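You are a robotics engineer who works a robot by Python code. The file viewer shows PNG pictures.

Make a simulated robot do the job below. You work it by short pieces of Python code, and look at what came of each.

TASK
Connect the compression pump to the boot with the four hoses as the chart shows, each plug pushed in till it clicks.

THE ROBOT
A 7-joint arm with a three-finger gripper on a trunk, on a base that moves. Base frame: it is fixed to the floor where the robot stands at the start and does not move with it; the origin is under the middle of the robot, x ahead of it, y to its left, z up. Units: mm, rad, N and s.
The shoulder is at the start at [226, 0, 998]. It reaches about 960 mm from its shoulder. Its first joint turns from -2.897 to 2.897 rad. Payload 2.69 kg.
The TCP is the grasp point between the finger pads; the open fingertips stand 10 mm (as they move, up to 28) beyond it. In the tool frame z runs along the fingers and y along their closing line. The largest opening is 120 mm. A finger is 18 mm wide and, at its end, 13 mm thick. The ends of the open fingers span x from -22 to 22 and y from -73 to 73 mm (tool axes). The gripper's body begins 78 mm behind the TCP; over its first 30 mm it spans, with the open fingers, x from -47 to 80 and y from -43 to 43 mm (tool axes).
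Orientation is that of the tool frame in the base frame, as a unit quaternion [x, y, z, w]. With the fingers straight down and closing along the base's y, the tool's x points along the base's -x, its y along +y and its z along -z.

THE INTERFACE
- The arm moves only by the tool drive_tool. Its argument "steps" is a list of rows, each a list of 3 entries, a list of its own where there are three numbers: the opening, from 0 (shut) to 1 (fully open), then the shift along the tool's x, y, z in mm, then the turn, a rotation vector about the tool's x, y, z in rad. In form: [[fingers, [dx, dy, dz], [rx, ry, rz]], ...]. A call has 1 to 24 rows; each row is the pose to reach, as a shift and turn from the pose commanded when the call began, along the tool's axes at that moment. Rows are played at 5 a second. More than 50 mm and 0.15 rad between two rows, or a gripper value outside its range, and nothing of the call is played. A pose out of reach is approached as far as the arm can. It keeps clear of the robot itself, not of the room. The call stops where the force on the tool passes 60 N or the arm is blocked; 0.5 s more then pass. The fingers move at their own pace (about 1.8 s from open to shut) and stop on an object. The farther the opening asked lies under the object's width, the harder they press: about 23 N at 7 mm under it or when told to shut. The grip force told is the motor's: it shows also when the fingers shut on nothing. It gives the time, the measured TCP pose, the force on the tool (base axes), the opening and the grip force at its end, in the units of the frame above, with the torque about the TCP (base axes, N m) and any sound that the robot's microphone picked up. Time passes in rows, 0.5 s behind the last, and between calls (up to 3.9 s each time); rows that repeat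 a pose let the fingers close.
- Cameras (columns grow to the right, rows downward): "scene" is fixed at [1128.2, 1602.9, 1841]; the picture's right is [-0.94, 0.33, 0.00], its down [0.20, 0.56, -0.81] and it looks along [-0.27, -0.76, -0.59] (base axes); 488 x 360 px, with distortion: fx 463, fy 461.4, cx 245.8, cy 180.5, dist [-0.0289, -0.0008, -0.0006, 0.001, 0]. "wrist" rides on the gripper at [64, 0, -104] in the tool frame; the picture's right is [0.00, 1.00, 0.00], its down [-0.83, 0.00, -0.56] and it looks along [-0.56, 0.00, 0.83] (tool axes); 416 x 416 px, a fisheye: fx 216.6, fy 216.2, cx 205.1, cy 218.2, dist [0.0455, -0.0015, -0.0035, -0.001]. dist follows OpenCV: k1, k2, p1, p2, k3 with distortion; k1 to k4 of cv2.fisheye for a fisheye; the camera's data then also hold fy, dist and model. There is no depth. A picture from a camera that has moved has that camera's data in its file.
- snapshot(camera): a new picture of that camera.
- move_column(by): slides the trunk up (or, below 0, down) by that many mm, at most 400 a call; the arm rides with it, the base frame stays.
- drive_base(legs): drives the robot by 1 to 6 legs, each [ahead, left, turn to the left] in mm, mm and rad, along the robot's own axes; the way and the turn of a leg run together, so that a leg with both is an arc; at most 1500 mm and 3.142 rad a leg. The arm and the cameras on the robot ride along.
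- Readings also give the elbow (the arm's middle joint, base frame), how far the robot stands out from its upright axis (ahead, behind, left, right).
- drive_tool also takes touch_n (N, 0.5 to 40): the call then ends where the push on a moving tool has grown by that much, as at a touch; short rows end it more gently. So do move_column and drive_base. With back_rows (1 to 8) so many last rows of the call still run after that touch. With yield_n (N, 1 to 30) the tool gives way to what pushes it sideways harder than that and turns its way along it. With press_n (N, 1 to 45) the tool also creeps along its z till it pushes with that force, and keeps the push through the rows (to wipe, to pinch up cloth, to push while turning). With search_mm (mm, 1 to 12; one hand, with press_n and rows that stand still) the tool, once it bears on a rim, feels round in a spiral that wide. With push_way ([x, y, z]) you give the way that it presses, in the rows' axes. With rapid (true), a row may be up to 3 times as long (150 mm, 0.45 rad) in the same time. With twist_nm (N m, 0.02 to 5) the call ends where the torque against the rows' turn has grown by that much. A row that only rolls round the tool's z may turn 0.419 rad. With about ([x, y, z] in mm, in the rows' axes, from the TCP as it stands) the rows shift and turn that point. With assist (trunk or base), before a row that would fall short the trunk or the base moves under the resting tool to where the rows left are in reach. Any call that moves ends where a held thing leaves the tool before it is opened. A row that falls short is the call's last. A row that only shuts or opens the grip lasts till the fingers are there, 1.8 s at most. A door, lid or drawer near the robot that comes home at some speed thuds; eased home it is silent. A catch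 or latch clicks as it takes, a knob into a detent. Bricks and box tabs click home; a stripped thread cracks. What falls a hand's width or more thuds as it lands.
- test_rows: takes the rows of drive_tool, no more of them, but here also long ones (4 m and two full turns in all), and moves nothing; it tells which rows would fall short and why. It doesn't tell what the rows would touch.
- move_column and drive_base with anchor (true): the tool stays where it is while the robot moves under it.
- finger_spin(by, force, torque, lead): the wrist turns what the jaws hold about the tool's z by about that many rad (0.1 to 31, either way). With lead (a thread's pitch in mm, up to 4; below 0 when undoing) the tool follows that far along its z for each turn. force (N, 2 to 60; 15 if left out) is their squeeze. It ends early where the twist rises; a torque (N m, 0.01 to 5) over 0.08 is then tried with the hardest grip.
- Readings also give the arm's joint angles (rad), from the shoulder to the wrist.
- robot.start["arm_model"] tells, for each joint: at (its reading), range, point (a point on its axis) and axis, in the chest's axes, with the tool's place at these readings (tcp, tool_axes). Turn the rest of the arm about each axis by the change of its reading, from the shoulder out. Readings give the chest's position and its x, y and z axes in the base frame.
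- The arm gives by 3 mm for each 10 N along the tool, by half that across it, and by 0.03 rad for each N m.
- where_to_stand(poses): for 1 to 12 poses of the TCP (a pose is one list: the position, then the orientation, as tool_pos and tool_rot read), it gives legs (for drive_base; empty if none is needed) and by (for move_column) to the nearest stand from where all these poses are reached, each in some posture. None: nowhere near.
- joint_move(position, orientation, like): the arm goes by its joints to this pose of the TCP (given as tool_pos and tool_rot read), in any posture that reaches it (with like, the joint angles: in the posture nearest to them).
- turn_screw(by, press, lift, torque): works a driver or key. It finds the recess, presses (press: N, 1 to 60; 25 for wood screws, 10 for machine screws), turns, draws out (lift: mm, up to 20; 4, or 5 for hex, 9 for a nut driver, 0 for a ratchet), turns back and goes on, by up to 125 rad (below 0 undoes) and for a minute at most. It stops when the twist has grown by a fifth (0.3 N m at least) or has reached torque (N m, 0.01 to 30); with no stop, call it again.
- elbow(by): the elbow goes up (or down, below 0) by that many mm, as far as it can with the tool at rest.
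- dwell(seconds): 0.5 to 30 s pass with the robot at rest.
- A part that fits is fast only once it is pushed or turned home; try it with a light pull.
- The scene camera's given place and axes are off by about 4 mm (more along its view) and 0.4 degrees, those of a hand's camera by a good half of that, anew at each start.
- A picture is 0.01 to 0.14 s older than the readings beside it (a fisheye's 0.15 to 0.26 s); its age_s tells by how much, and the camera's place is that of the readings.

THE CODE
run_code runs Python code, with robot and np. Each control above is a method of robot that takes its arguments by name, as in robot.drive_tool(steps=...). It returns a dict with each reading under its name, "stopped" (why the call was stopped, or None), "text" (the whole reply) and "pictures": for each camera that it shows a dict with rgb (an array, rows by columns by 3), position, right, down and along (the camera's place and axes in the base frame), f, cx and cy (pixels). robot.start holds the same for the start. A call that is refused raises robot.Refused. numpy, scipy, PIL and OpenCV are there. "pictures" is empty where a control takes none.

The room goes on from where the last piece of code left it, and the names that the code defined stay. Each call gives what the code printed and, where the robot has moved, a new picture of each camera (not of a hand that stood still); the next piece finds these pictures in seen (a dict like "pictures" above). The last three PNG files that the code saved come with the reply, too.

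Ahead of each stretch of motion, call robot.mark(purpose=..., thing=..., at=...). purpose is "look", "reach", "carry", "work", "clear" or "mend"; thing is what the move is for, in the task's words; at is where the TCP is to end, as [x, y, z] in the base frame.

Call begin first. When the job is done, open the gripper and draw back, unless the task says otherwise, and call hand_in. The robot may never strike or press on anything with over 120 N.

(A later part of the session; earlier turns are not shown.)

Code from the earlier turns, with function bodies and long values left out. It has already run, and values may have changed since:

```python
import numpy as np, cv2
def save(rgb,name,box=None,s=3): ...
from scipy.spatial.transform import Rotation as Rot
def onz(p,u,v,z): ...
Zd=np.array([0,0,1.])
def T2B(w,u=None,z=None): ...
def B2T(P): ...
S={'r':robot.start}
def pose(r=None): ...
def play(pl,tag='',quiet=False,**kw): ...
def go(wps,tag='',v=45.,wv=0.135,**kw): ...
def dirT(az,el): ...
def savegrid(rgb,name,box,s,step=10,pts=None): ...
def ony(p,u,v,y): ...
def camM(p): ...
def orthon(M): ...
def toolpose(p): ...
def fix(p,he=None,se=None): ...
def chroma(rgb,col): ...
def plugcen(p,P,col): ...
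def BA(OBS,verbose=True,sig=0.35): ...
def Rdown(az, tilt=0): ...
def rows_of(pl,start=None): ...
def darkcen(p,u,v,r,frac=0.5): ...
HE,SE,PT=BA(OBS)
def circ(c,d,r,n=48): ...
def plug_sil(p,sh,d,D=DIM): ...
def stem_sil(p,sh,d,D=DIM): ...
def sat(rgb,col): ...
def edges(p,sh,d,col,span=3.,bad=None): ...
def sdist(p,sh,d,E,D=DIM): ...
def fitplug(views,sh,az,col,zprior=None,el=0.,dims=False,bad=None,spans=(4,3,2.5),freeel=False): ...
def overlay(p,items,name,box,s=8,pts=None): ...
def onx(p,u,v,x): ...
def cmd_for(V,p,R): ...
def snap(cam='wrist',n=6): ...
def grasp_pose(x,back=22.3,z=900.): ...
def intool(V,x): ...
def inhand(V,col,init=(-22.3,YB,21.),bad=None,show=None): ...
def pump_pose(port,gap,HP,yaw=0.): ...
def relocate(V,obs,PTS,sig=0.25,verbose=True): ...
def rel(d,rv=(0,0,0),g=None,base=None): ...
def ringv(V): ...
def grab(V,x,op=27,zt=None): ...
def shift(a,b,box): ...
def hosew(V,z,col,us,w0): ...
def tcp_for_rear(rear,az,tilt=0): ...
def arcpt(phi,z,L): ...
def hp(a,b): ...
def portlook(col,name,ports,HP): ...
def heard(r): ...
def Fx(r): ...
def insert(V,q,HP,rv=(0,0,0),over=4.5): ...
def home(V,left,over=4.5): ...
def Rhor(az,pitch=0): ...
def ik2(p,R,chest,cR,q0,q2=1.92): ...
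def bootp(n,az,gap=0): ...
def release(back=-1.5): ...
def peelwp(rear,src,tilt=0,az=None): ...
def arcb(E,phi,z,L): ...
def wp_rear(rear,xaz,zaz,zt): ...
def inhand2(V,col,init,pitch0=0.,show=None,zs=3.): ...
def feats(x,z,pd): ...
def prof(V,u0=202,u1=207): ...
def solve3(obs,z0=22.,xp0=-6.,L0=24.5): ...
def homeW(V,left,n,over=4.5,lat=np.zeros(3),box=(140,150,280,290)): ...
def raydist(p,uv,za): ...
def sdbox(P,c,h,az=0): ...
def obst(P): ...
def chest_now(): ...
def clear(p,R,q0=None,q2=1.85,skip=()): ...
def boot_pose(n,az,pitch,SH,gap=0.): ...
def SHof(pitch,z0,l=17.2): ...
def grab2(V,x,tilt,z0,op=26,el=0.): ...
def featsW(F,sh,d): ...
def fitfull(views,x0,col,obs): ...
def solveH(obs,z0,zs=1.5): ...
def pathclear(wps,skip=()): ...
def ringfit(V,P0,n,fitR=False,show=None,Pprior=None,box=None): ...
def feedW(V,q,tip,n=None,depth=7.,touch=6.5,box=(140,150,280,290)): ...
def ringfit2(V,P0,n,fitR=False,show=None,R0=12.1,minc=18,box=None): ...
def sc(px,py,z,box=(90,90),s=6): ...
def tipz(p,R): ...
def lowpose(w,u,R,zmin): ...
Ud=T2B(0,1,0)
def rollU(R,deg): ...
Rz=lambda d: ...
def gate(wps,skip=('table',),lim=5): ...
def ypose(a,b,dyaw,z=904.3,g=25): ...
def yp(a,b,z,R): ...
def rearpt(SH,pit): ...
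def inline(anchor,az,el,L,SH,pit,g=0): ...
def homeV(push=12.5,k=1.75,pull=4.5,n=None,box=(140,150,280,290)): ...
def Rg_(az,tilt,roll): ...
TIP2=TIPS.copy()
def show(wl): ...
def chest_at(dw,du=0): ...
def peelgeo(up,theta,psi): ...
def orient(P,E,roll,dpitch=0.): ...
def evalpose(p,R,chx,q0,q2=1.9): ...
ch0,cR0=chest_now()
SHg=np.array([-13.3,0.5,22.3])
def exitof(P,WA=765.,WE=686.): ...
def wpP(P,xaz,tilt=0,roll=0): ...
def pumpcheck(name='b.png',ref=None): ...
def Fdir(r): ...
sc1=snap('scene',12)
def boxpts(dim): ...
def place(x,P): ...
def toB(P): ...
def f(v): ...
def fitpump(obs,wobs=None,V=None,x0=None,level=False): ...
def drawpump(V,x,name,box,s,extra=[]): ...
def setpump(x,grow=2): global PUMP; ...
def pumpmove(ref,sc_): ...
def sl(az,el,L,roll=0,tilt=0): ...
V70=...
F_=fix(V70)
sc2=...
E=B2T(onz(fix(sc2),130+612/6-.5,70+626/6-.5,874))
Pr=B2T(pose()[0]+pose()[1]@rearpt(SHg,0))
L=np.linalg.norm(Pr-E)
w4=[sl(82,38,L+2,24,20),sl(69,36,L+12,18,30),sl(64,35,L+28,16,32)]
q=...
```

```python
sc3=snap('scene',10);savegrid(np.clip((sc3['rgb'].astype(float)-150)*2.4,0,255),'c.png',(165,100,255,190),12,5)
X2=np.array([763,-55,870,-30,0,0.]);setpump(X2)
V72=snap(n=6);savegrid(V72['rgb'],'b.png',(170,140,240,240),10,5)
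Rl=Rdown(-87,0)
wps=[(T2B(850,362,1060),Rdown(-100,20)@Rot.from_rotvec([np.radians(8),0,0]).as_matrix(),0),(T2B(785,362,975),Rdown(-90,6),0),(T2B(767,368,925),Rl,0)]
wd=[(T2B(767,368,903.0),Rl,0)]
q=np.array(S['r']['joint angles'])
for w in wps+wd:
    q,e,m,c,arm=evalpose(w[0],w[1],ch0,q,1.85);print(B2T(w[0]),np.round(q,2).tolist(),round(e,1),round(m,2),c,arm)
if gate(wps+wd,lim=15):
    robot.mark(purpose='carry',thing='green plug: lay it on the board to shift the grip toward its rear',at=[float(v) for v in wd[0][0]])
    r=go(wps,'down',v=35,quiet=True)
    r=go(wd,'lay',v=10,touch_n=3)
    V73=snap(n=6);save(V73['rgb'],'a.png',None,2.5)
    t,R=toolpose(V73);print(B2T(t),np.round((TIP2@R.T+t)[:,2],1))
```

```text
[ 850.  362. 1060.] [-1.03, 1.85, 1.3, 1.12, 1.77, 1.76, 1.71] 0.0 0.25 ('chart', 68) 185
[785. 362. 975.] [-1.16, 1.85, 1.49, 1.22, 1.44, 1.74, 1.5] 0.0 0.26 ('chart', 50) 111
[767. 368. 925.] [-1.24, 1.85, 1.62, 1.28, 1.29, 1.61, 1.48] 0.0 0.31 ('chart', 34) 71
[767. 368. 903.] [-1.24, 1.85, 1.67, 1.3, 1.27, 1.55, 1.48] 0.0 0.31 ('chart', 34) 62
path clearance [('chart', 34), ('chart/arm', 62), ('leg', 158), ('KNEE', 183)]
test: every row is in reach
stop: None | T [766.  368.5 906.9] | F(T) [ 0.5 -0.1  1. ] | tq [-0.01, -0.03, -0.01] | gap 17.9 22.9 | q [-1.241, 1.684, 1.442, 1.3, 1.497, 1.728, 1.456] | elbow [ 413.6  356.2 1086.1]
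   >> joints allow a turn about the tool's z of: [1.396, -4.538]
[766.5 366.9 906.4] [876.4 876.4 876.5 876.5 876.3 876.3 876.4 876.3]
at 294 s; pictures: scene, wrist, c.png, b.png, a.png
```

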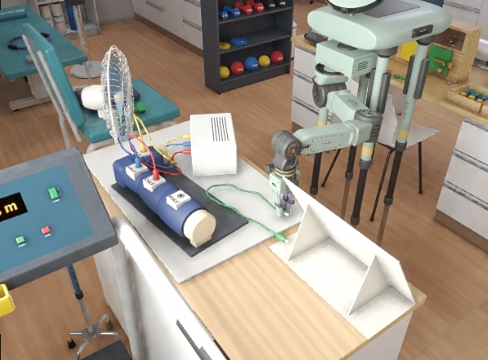

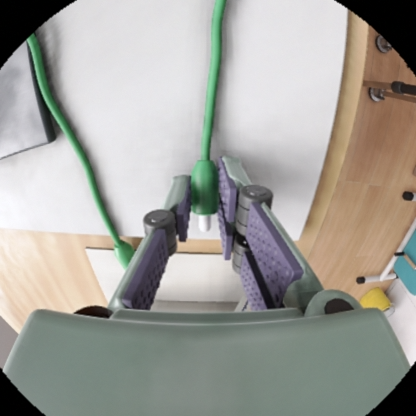

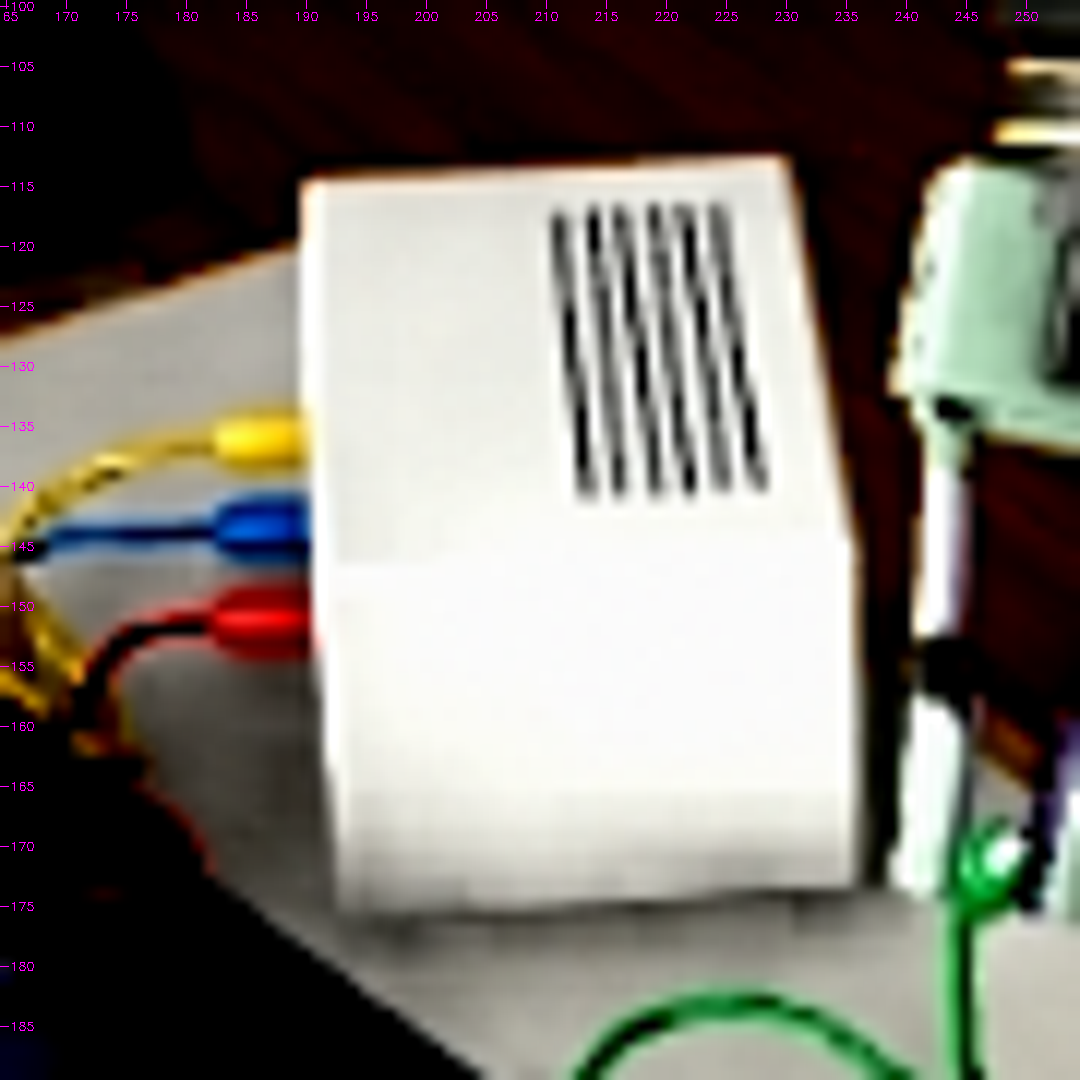

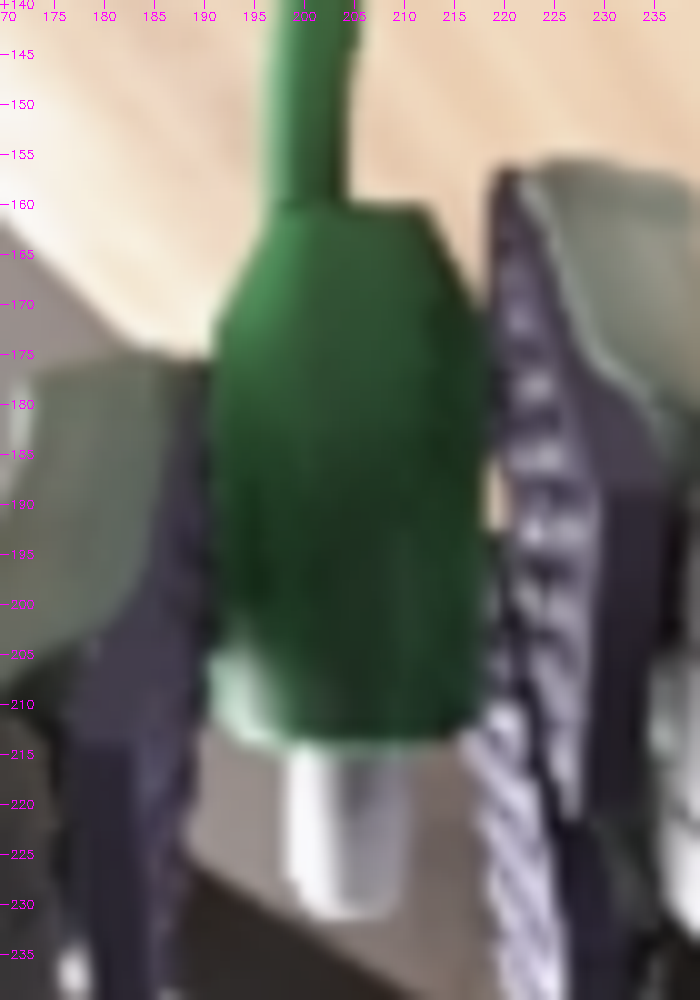

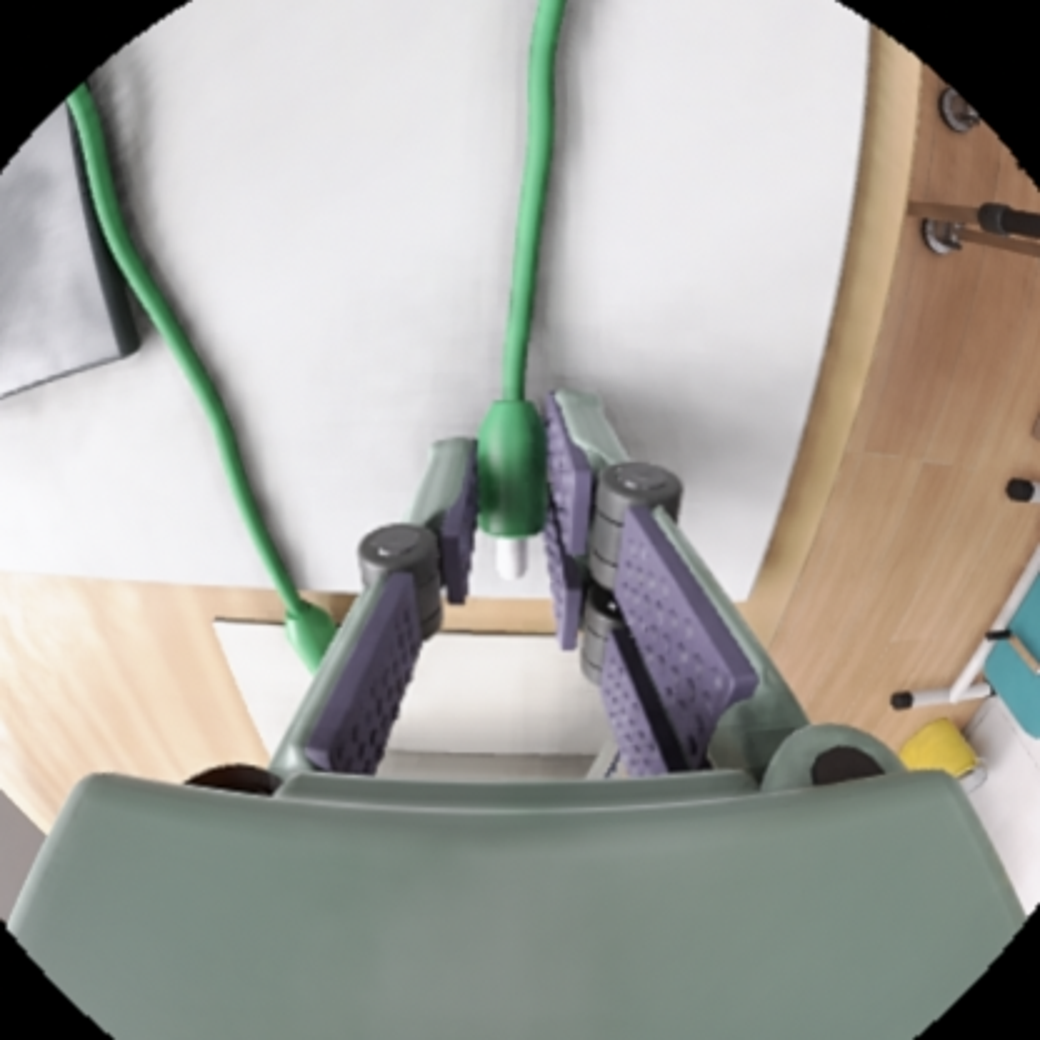

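```python
S['cmd']=pose();p,R=S['cmd']
r=play([(p-Zd*1.5,R,25/120)]*2,'open')
V74=snap(n=6);save(V74['rgb'],'a.png',(130,110,290,270),7)
F_=fix(V74);t,R=toolpose(V74)
x,n_,rms=fitplug([F_],t+R@np.array([-13,0,26.]),93,'grn',zprior=879.1,spans=(6,4,3,2.5));print(np.round(x,2).tolist(),n_,rms)
print('in tool',R.T@(T2B(x[:3])-t),np.round((TIP2@R.T+t)[:,2],1))
x2,n_,rms=fitplug([F_],T2B(x[:3]),x[3],'grn',freeel=True);print(np.round(x2,2).tolist(),n_,rms)
```

```text
stop: None | T [766.6 368.1 905.4] | F(T) [ 0.3 -1.3  0.2] | tq [0.05, -0.02, -0.02] | gap 24.8 0.0 | q [-1.241, 1.682, 1.443, 1.3, 1.497, 1.726, 1.45] | elbow [ 412.1  357.2 1085.1]
   >> joints allow a turn about the tool's z of: [1.396, -4.538]
[763.97, 382.16, 879.08, 102.16, -0.0, 9.0, 24.99, 9.5] [142] 0.33263942282784886
in tool [-14.9   2.3  25.9] [874.9 874.9 875.  875.  874.9 874.8 874.9 874.9]
[764.39, 380.94, 878.03, 100.89, -13.95, 9.0, 25.0, 9.5] [145] 0.19613305449865506
at 294 s; pictures: scene, wrist, a.png
```

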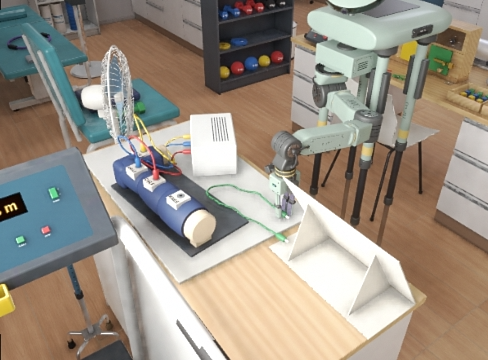

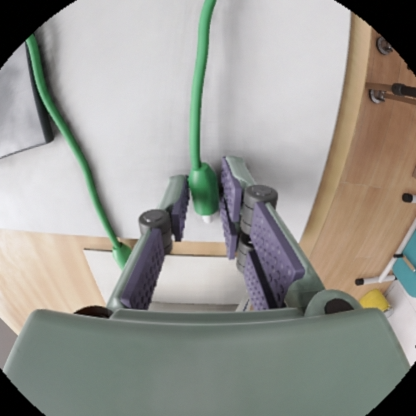

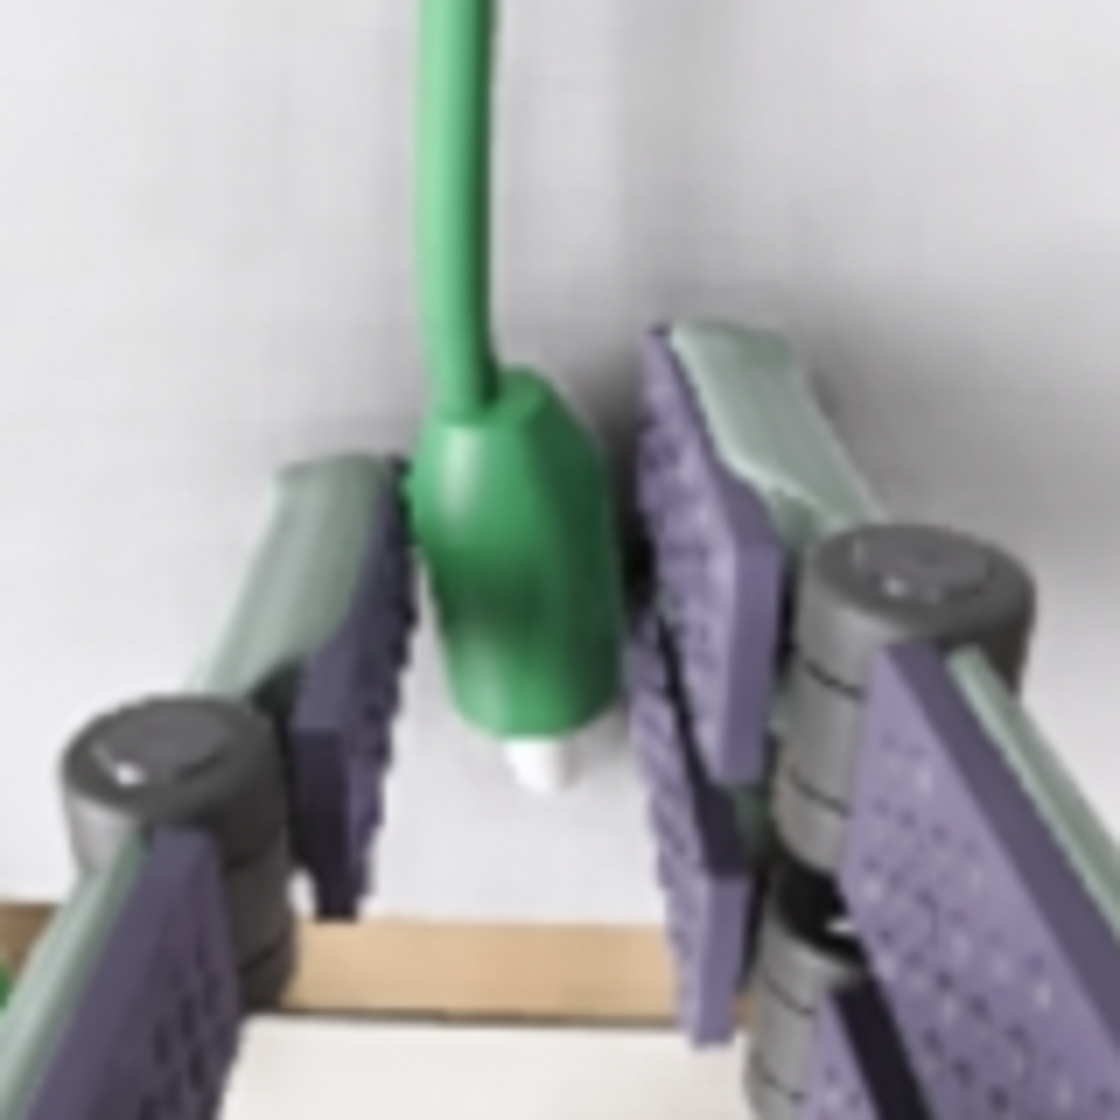

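```python
shg=T2B(764.3,381.2,878.8);Rq=Rdown(99+180,0)
pq=shg-Rq@np.array([-25.3,0.3,22.4]);print(B2T(pq))
pg,Rg=cmd_for(V74,pq,Rq)
r=go([(pg+Zd*0.3,Rg,27/120)],'shift',v=5,wv=0.05,touch_n=4)
V75=snap(n=4);F_=fix(V75);t,R=toolpose(V75)
x,n_,rms=fitplug([F_],shg,100,'grn',el=-12,freeel=True,zprior=878.9,spans=(6,4,3,2.5));print(np.round(x,2).tolist(),n_,rms)
qs=R.T@(T2B(x[:3])-t);print('in tool',qs,np.round((TIP2@R.T+t)[:,2],1))
save(V75['rgb'],'a.png',(130,110,290,270),7)
```

```text
[768.6 356.3 901.2]
stop: None | T [768.8 355.9 900.3] | F(T) [-0.5 -0.1 -0.1] | tq [0.03, 0.01, 0.01] | gap 26.9 0.0 | q [-1.241, 1.677, 1.447, 1.332, 1.496, 1.716, 1.321] | elbow [ 409.9  357.2 1080.8]
   >> joints allow a turn about the tool's z of: [1.571, -4.363]
[765.42, 380.09, 878.89, 102.19, -13.96, 8.96, 25.0, 9.5] [137] 0.17488492506311773
in tool [-25.1  -0.7  22.4] [871.4 871.4 871.3 871.3 871.3 871.3 871.3 871.3]
at 296 s; pictures: scene, wrist, a.png
```

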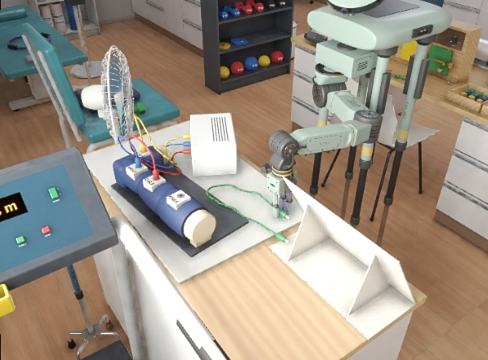

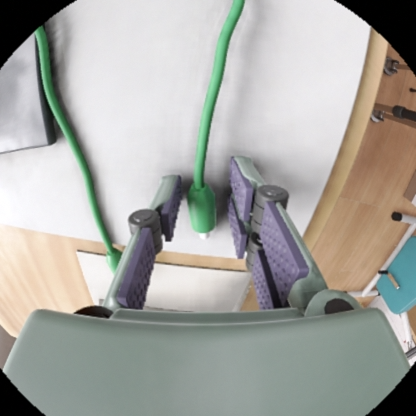

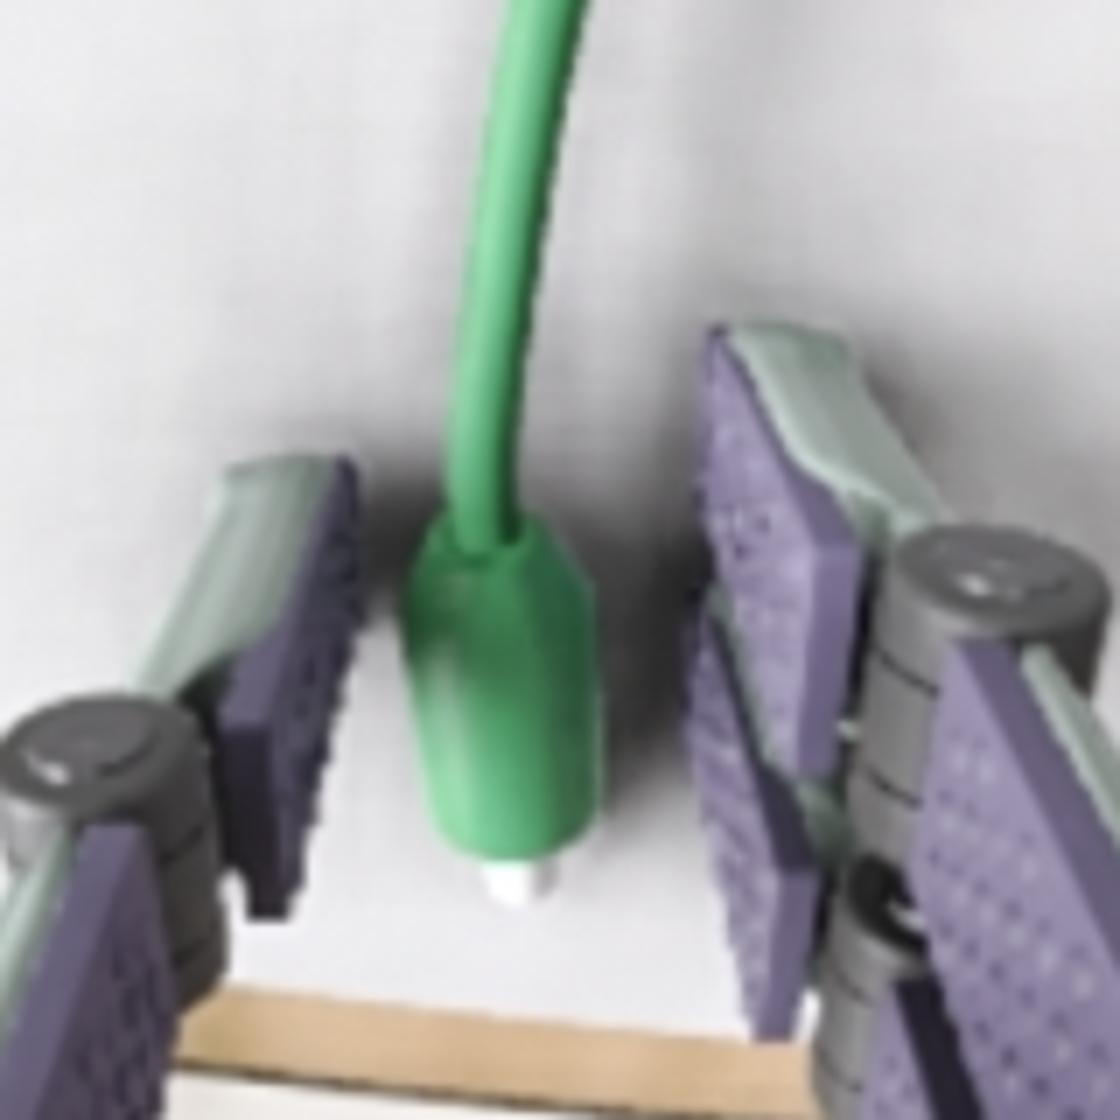

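```python
r=play([rel([0,0,0],g=0)]*2,'close')
V76=snap(n=6);savegrid(V76['rgb'],'a.png',(175,165,235,255),12,5)
F_=fix(V76);t,R=toolpose(V76)
x,n_,rms=fitplug([F_],shg,99,'grn',el=-14,freeel=True,zprior=878.9);print(np.round(x,2).tolist(),n_,rms)
print('in tool',R.T@(T2B(x[:3])-t),np.round(R.T@T2B(dirT(x[3],x[4])),3).tolist())
SCa=snap('scene',6);save(SCa['rgb'],'b.png',(130,90,330,280),6)
```

```text
stop: None | T [768.7 356.1 900.3] | F(T) [ 0.7  0.  -0.2] | tq [0.01, 0.01, 0.01] | gap 17.4 23.2 | q [-1.241, 1.677, 1.447, 1.332, 1.496, 1.716, 1.321] | elbow [ 409.9  357.2 1080.8]
   >> mean force: [0.13, -0.27, -0.15]
   >> joints allow a turn about the tool's z of: [1.571, -4.363]
[764.73, 380.59, 878.91, 95.83, -8.58, 9.01, 25.0, 9.5] [142] 0.24484270874130643
in tool [-25.6  -0.2  22.3] [-0.988, -0.051, 0.146]
at 297 s; pictures: scene, wrist, a.png, b.png
```

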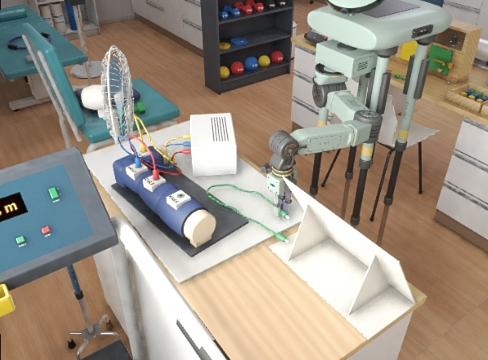

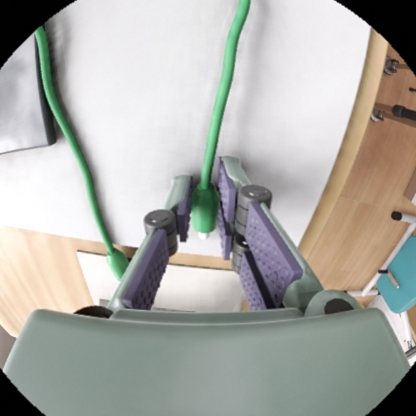

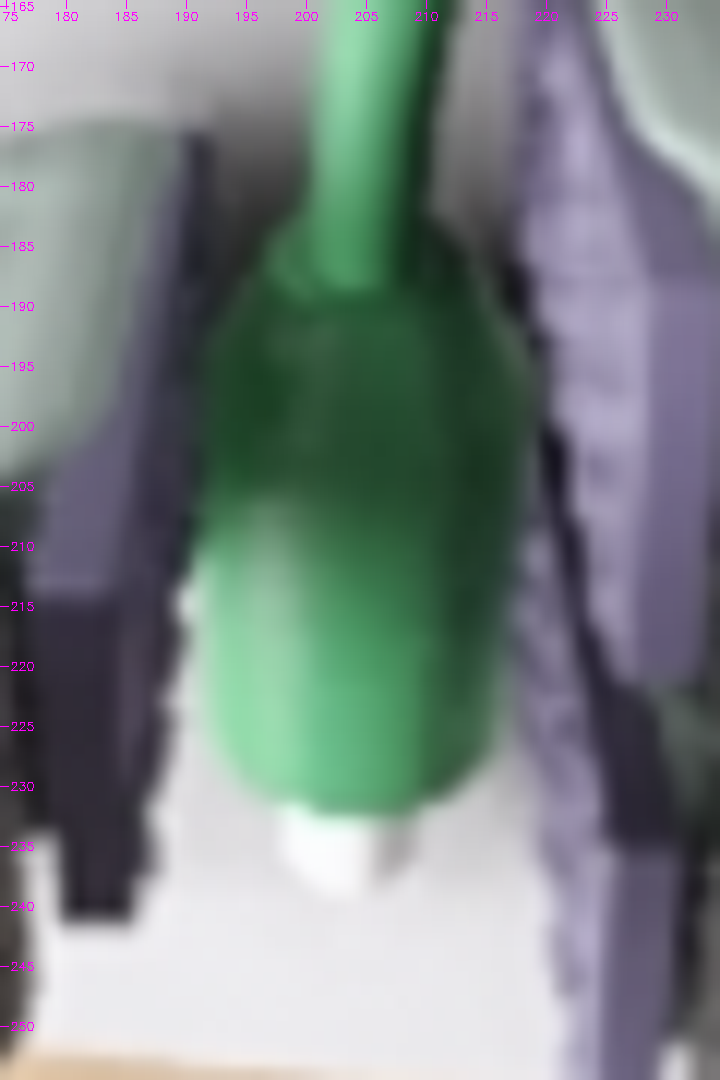

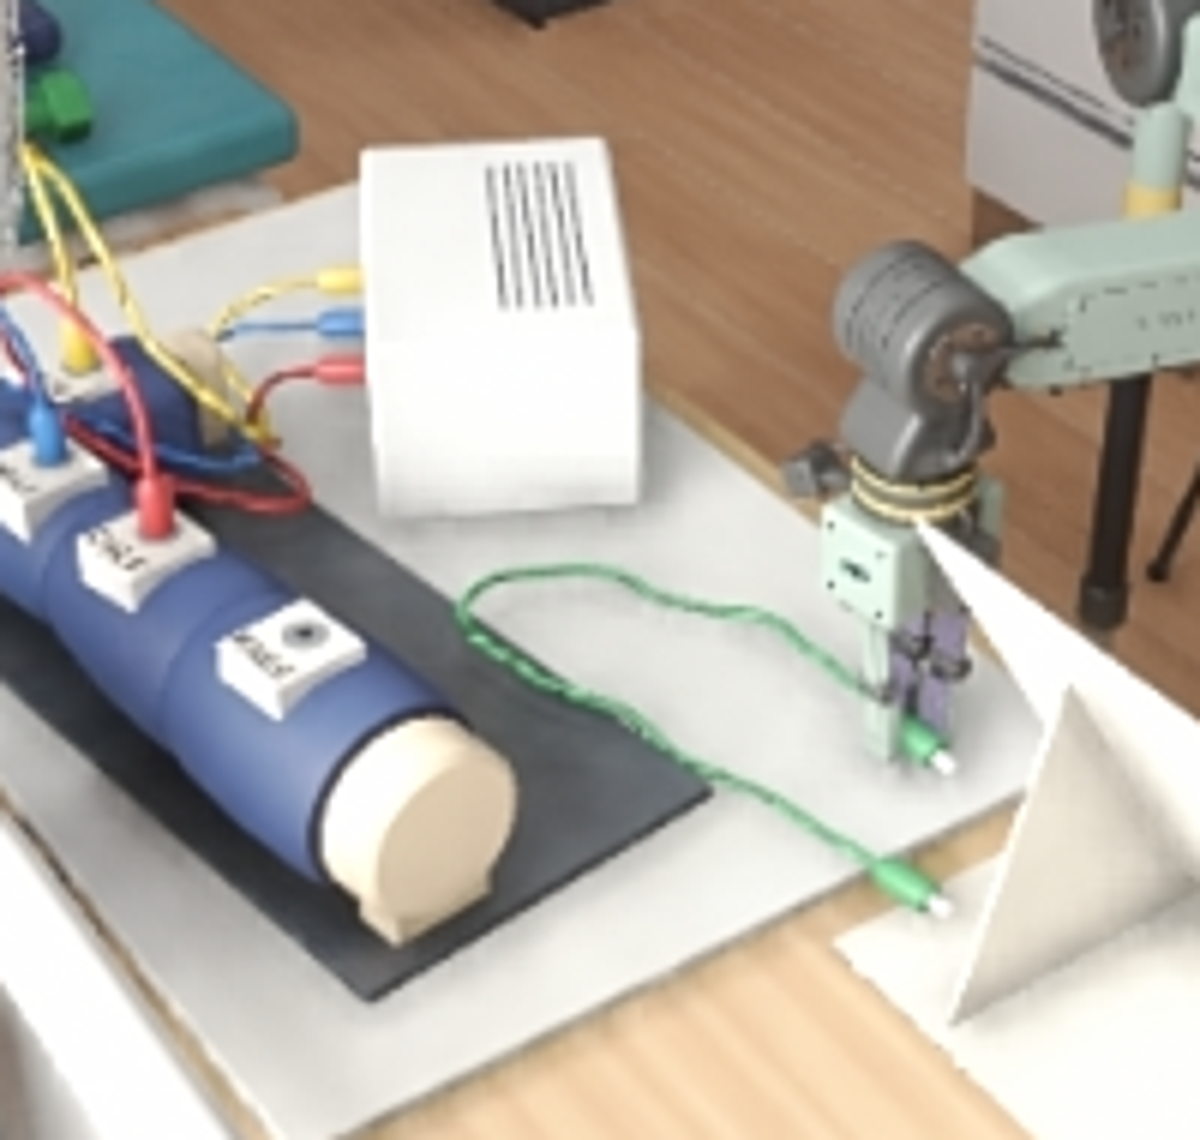

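```python
for z0 in (18,19,20): x,tip=solveH(np.array([189.0,232.5,239.4]),z0)
x,tip=solveH(np.array([189.0,232.5,239.4]),18.8)
SHk=np.array([x[0],-0.3,x[1]]);pitk=x[2]
p,R=S['cmd']
Rf=Rhor(-10,pitk+6);pf=PT['KNEE']+Zd*66-Rf@SHk
wps=[(p+Zd*50-Ud*8,R,0),(T2B(815,335,1030),Rdown(-76,-4),0),(T2B(905,305,1095),Rdown(-55,-28),0),(T2B(985,268,1112),Rdown(-28,-54),0),(pf,Rf,0)]
q=np.array(S['r']['joint angles'])
for w in wps:
    q,e,m,c,arm=evalpose(w[0],w[1],ch0,q,1.8);print(B2T(w[0]),np.round(q,2).tolist(),round(e,1),round(m,2),c,arm)
if gate(wps,lim=15):
    robot.mark(purpose='carry',thing='green hose plug to KNEE port',at=[float(v) for v in boot_pose('KNEE',-10,pitk,SHk,24)[0]])
    r=go(wps,'to knee',v=35,wv=0.12)
    V77=snap(n=6);save(V77['rgb'],'a.png',None,2.5)
    SCa=snap('scene',6);save(SCa['rgb'],'b.png',(110,90,330,280),6)
    savegrid(V77['rgb'],'c.png',(175,165,235,285),9,5)
```

```text
shoulder [-24.8  21.8] pitch 11.1 tip [-38.   24.4] res [-0.   0.1 -0.1  0. ]
shoulder [-25.4  22.6] pitch 10.7 tip [-38.6  25.1] res [ 0.  -0.1  0.1 -0.1]
shoulder [-26.   23.3] pitch 10.3 tip [-39.3  25.8] res [ 0.1 -0.3  0.2 -0.2]
shoulder [-25.3  22.4] pitch 10.8 tip [-38.5  24.9] res [ 0.  -0.1  0.1 -0. ]
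[767.4 349.3 952. ] [-1.23, 1.8, 1.47, 1.3, 1.38, 1.73, 1.33] 0.0 0.28 ('chart', 49) 97
[ 815.  335. 1030.] [-1.0, 1.8, 1.27, 0.93, 1.49, 1.93, 1.33] 0.0 0.07 ('chart', 55) 138
[ 905.  305. 1095.] [-0.62, 1.86, 0.6, 0.2, 1.98, 1.89, 1.25] 7.6 0.12 ('chart', 87) 150
[ 985.  268. 1112.] [-0.99, 1.8, 1.32, 0.9, 1.05, 1.1, 0.58] 0.0 0.36 ('chart', 100) 123
[1043.2  243.7 1100.5] [-1.05, 1.8, 1.54, 1.23, 1.41, 0.4, -0.05] 0.0 0.36 ('KNEE', 84) 130
path clearance [('chart', 43), ('chart/arm', 76), ('KNEE', 84), ('leg', 95)]
test: would fall short: row 3 (row 3: the arm is stretched; short by 26.0 mm and 0.122 rad; another posture of the arm reaches the last pose; with assist the robot looks for a place from which the rows are in reach)
at 297 s; pictures: scene, wrist
```

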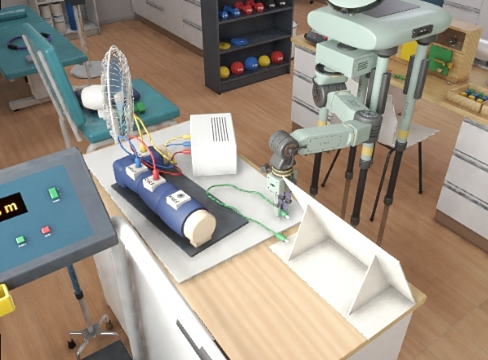

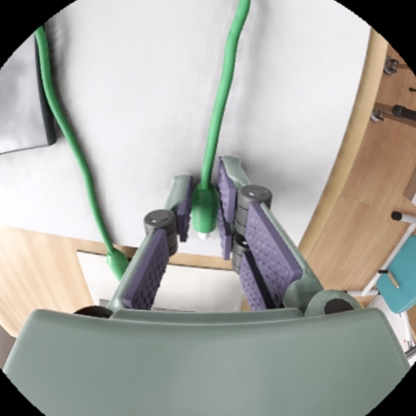

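```python
wps=[(p+Zd*50-Ud*8,R,0),(T2B(800,325,1015),Rdown(-62,-8),0),(T2B(880,295,1075),Rdown(-35,-32),0),(T2B(975,265,1105),Rdown(-18,-56),0),(pf,Rf,0)]
q=np.array(S['r']['joint angles'])
for w in wps:
    q,e,m,c,arm=evalpose(w[0],w[1],ch0,q,1.8);print(B2T(w[0]),np.round(q,2).tolist(),round(e,1),round(m,2),c,arm)
if gate(wps,lim=15):
    robot.mark(purpose='carry',thing='green hose plug to KNEE port',at=[float(v) for v in boot_pose('KNEE',-10,pitk,SHk,24)[0]])
    r=go(wps,'to knee',v=35,wv=0.12)
    V77=snap(n=6);save(V77['rgb'],'a.png',None,2.5)
    SCa=snap('scene',6);save(SCa['rgb'],'b.png',(110,90,330,280),6)
    savegrid(V77['rgb'],'c.png',(175,165,235,285),9,5)
```

```text
[767.4 349.3 952. ] [-1.23, 1.8, 1.47, 1.3, 1.38, 1.73, 1.33] 0.0 0.28 ('chart', 49) 97
[ 800.  325. 1015.] [-1.12, 1.8, 1.32, 1.1, 1.35, 1.82, 1.02] 0.0 0.18 ('chart', 56) 129
[ 880.  295. 1075.] [-1.1, 1.8, 1.24, 1.04, 1.22, 1.51, 0.57] 0.0 0.36 ('chart', 73) 147
[ 975.  265. 1105.] [-1.12, 1.8, 1.35, 1.19, 1.22, 0.9, 0.25] 0.0 0.36 ('chart', 108) 137
[1043.2  243.7 1100.5] [-1.05, 1.8, 1.54, 1.23, 1.41, 0.4, -0.05] 0.0 0.36 ('KNEE', 84) 130
path clearance [('chart', 43), ('chart/arm', 76), ('KNEE', 84), ('leg', 95)]
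test: every row is in reach
stop: None | T [1044.1  245.1 1097.5] | F(T) [-0.2 -0.3 -0.9] | tq [0.02, 0.02, 0.0] | gap 17.4 22.8 | q [-1.03, 1.627, 1.295, 1.237, 1.672, 0.572, -0.068] | elbow [ 475.1  323.6 1068.6]
   >> joints allow a turn about the tool's z of: [2.967, -2.967]
at 301 s; pictures: scene, wrist, a.png, b.png, c.png
```

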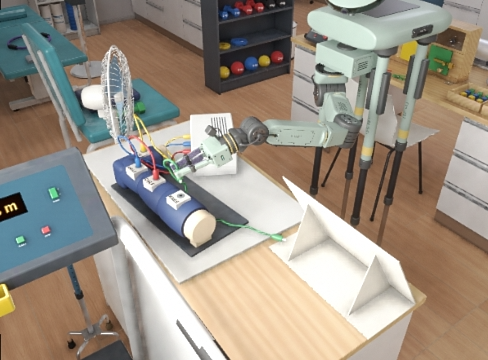

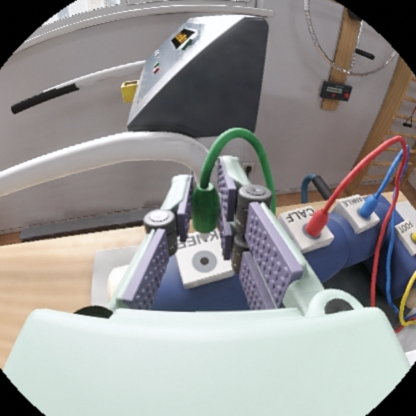

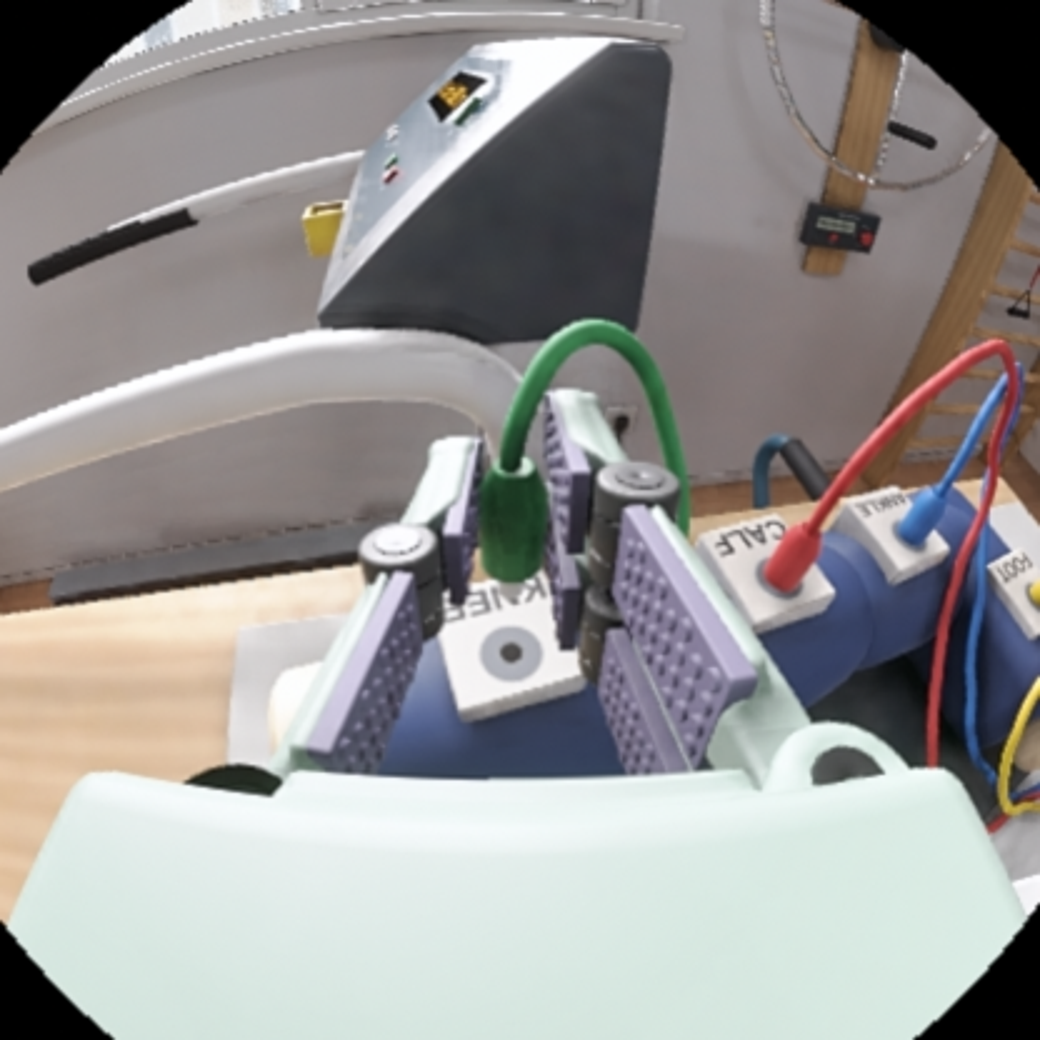

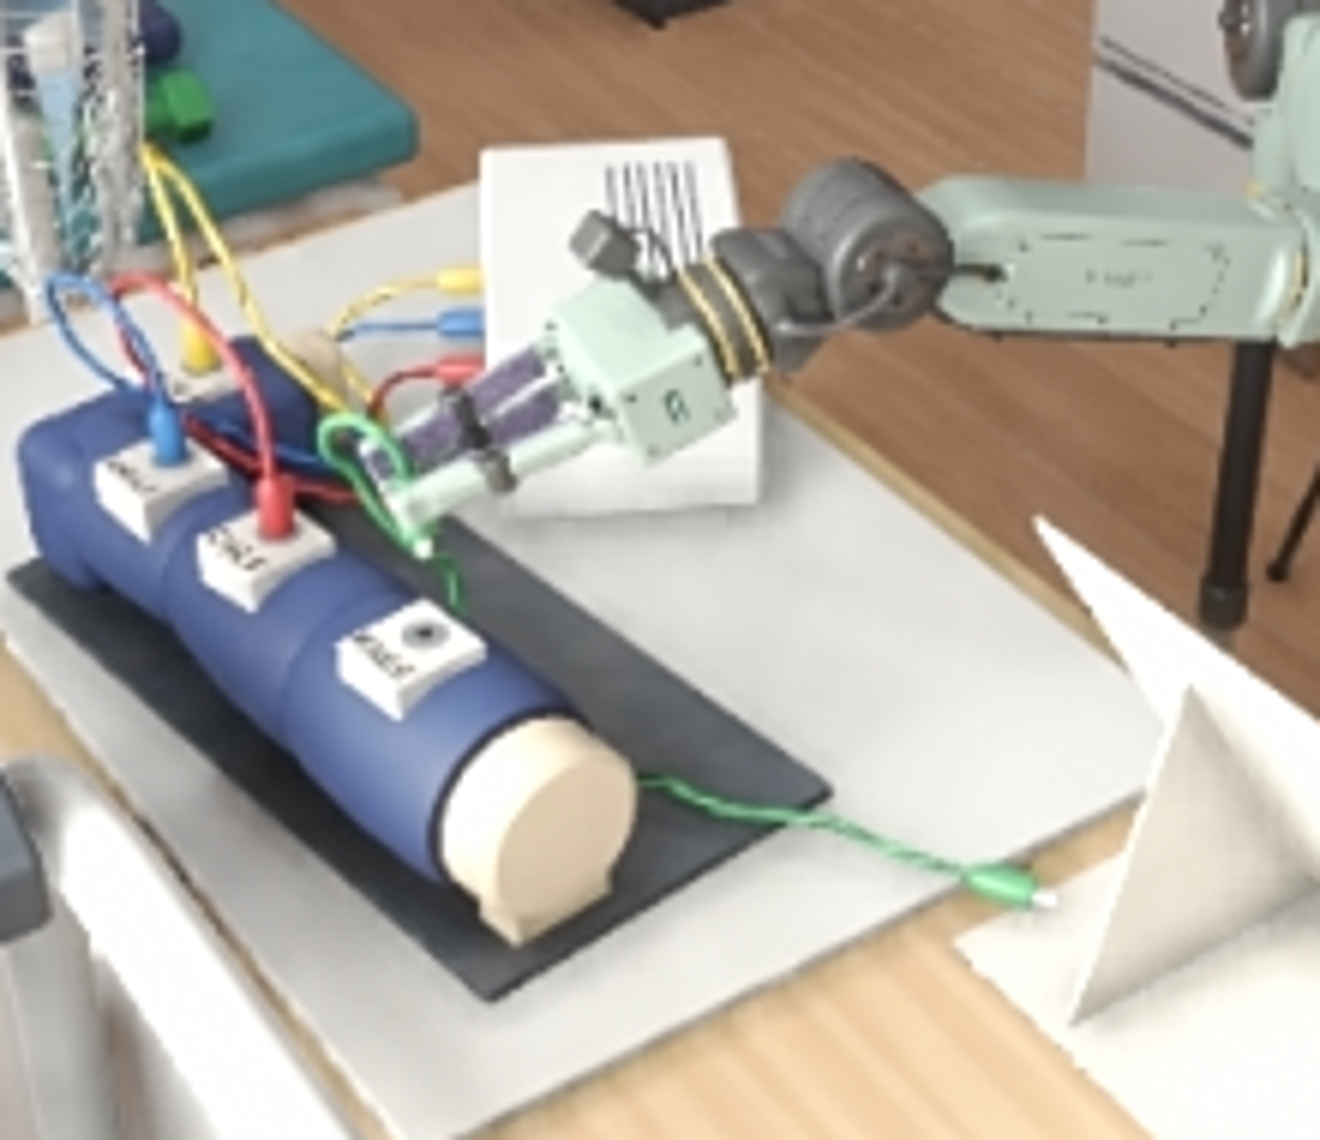

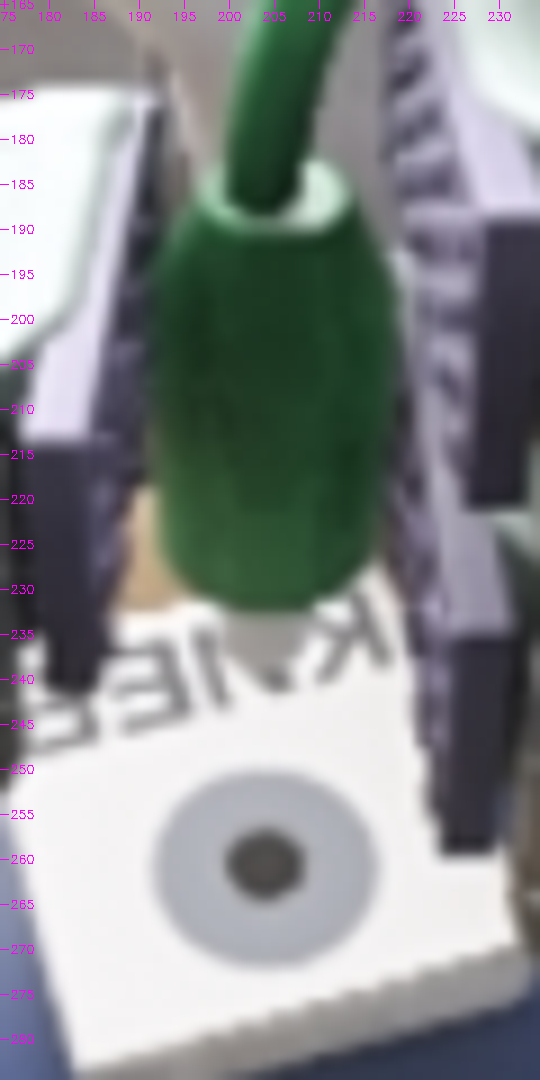

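```python
x,tip=solveH(np.array([188.5,232.7,239.6]),18.8)
SHk=np.array([x[0],-0.2,x[1]]);pitk=x[2];tipk=np.array([tip[0],-0.4,tip[1]])
Pk,qk=ringfit2(V77,T2B(1059,240,1007),Zd,R0=12.0)
S['cmd']=pose();V77['cmd']=S['cmd']
R=Rhor(-10,pitk)@Rot.from_rotvec([0,0,np.radians(-1.0)]).as_matrix()
print('plug axis down?',np.round(B2T(R@np.array([-np.cos(np.radians(pitk)),-0.02,np.sin(np.radians(pitk))])*100),1))
p=Pk+Zd*6.5-R@tipk
pc,Rc=cmd_for(V77,p,R)
if gate([(pc,Rc,0)],lim=10):
    r=go([(pc,Rc,0)],'pre knee',v=12,wv=0.05,touch_n=6)
    V78=snap(n=8)
    Pk2,qk=ringfit2(V78,Pk,Zd,show='a.png',R0=12.0);ringfit2(V78,Pk,Zd,fitR=True)
    savegrid(V78['rgb'],'c.png',(175,170,235,270),10,5)
    t,R=toolpose(V78);print('down in tool',np.round(R.T@-Zd,3).tolist(),tipk)
```

```text
shoulder [-24.9  21.8] pitch 10.2 tip [-38.2  24.2] res [ 0.1 -0.5  0.3 -0.3]
ring [1060.5  241.2 1005. ] R 12.0 90 rms 0.08 in tool [-83.8  -0.6  42.9] px [204.  260.8]
plug axis down? [   0.     0.3 -100. ]
path clearance [('KNEE', 36), ('leg', 45), ('CALF', 95), ('CALF plug', 107)]
test: every row is in reach
stop: None | T [1044.4  246.7 1054.8] | F(T) [-0.5 -0.3  0.3] | tq [0.01, 0.01, 0.0] | gap 17.4 23.2 | q [-1.072, 1.508, 1.332, 1.316, 1.815, 0.398, -0.129] | elbow [ 462.2  330.1 1023.9]
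   >> joints allow a turn about the tool's z of: [4.712, -3.84]
ring [1058.2  240.7 1008.4] R 12.0 52 rms 0.12 in tool [-43.9   1.6  23. ] px [206.3 242.4]
ring [1060.9  240.2 1005. ] R 12.31 52 rms 0.12 in tool [-46.7   1.6  26.3] px [206.3 242.4]
down in tool [-0.983, -0.013, 0.18] [-38.2  -0.4  24.2]
at 304 s; pictures: scene, wrist, a.png, c.png
```

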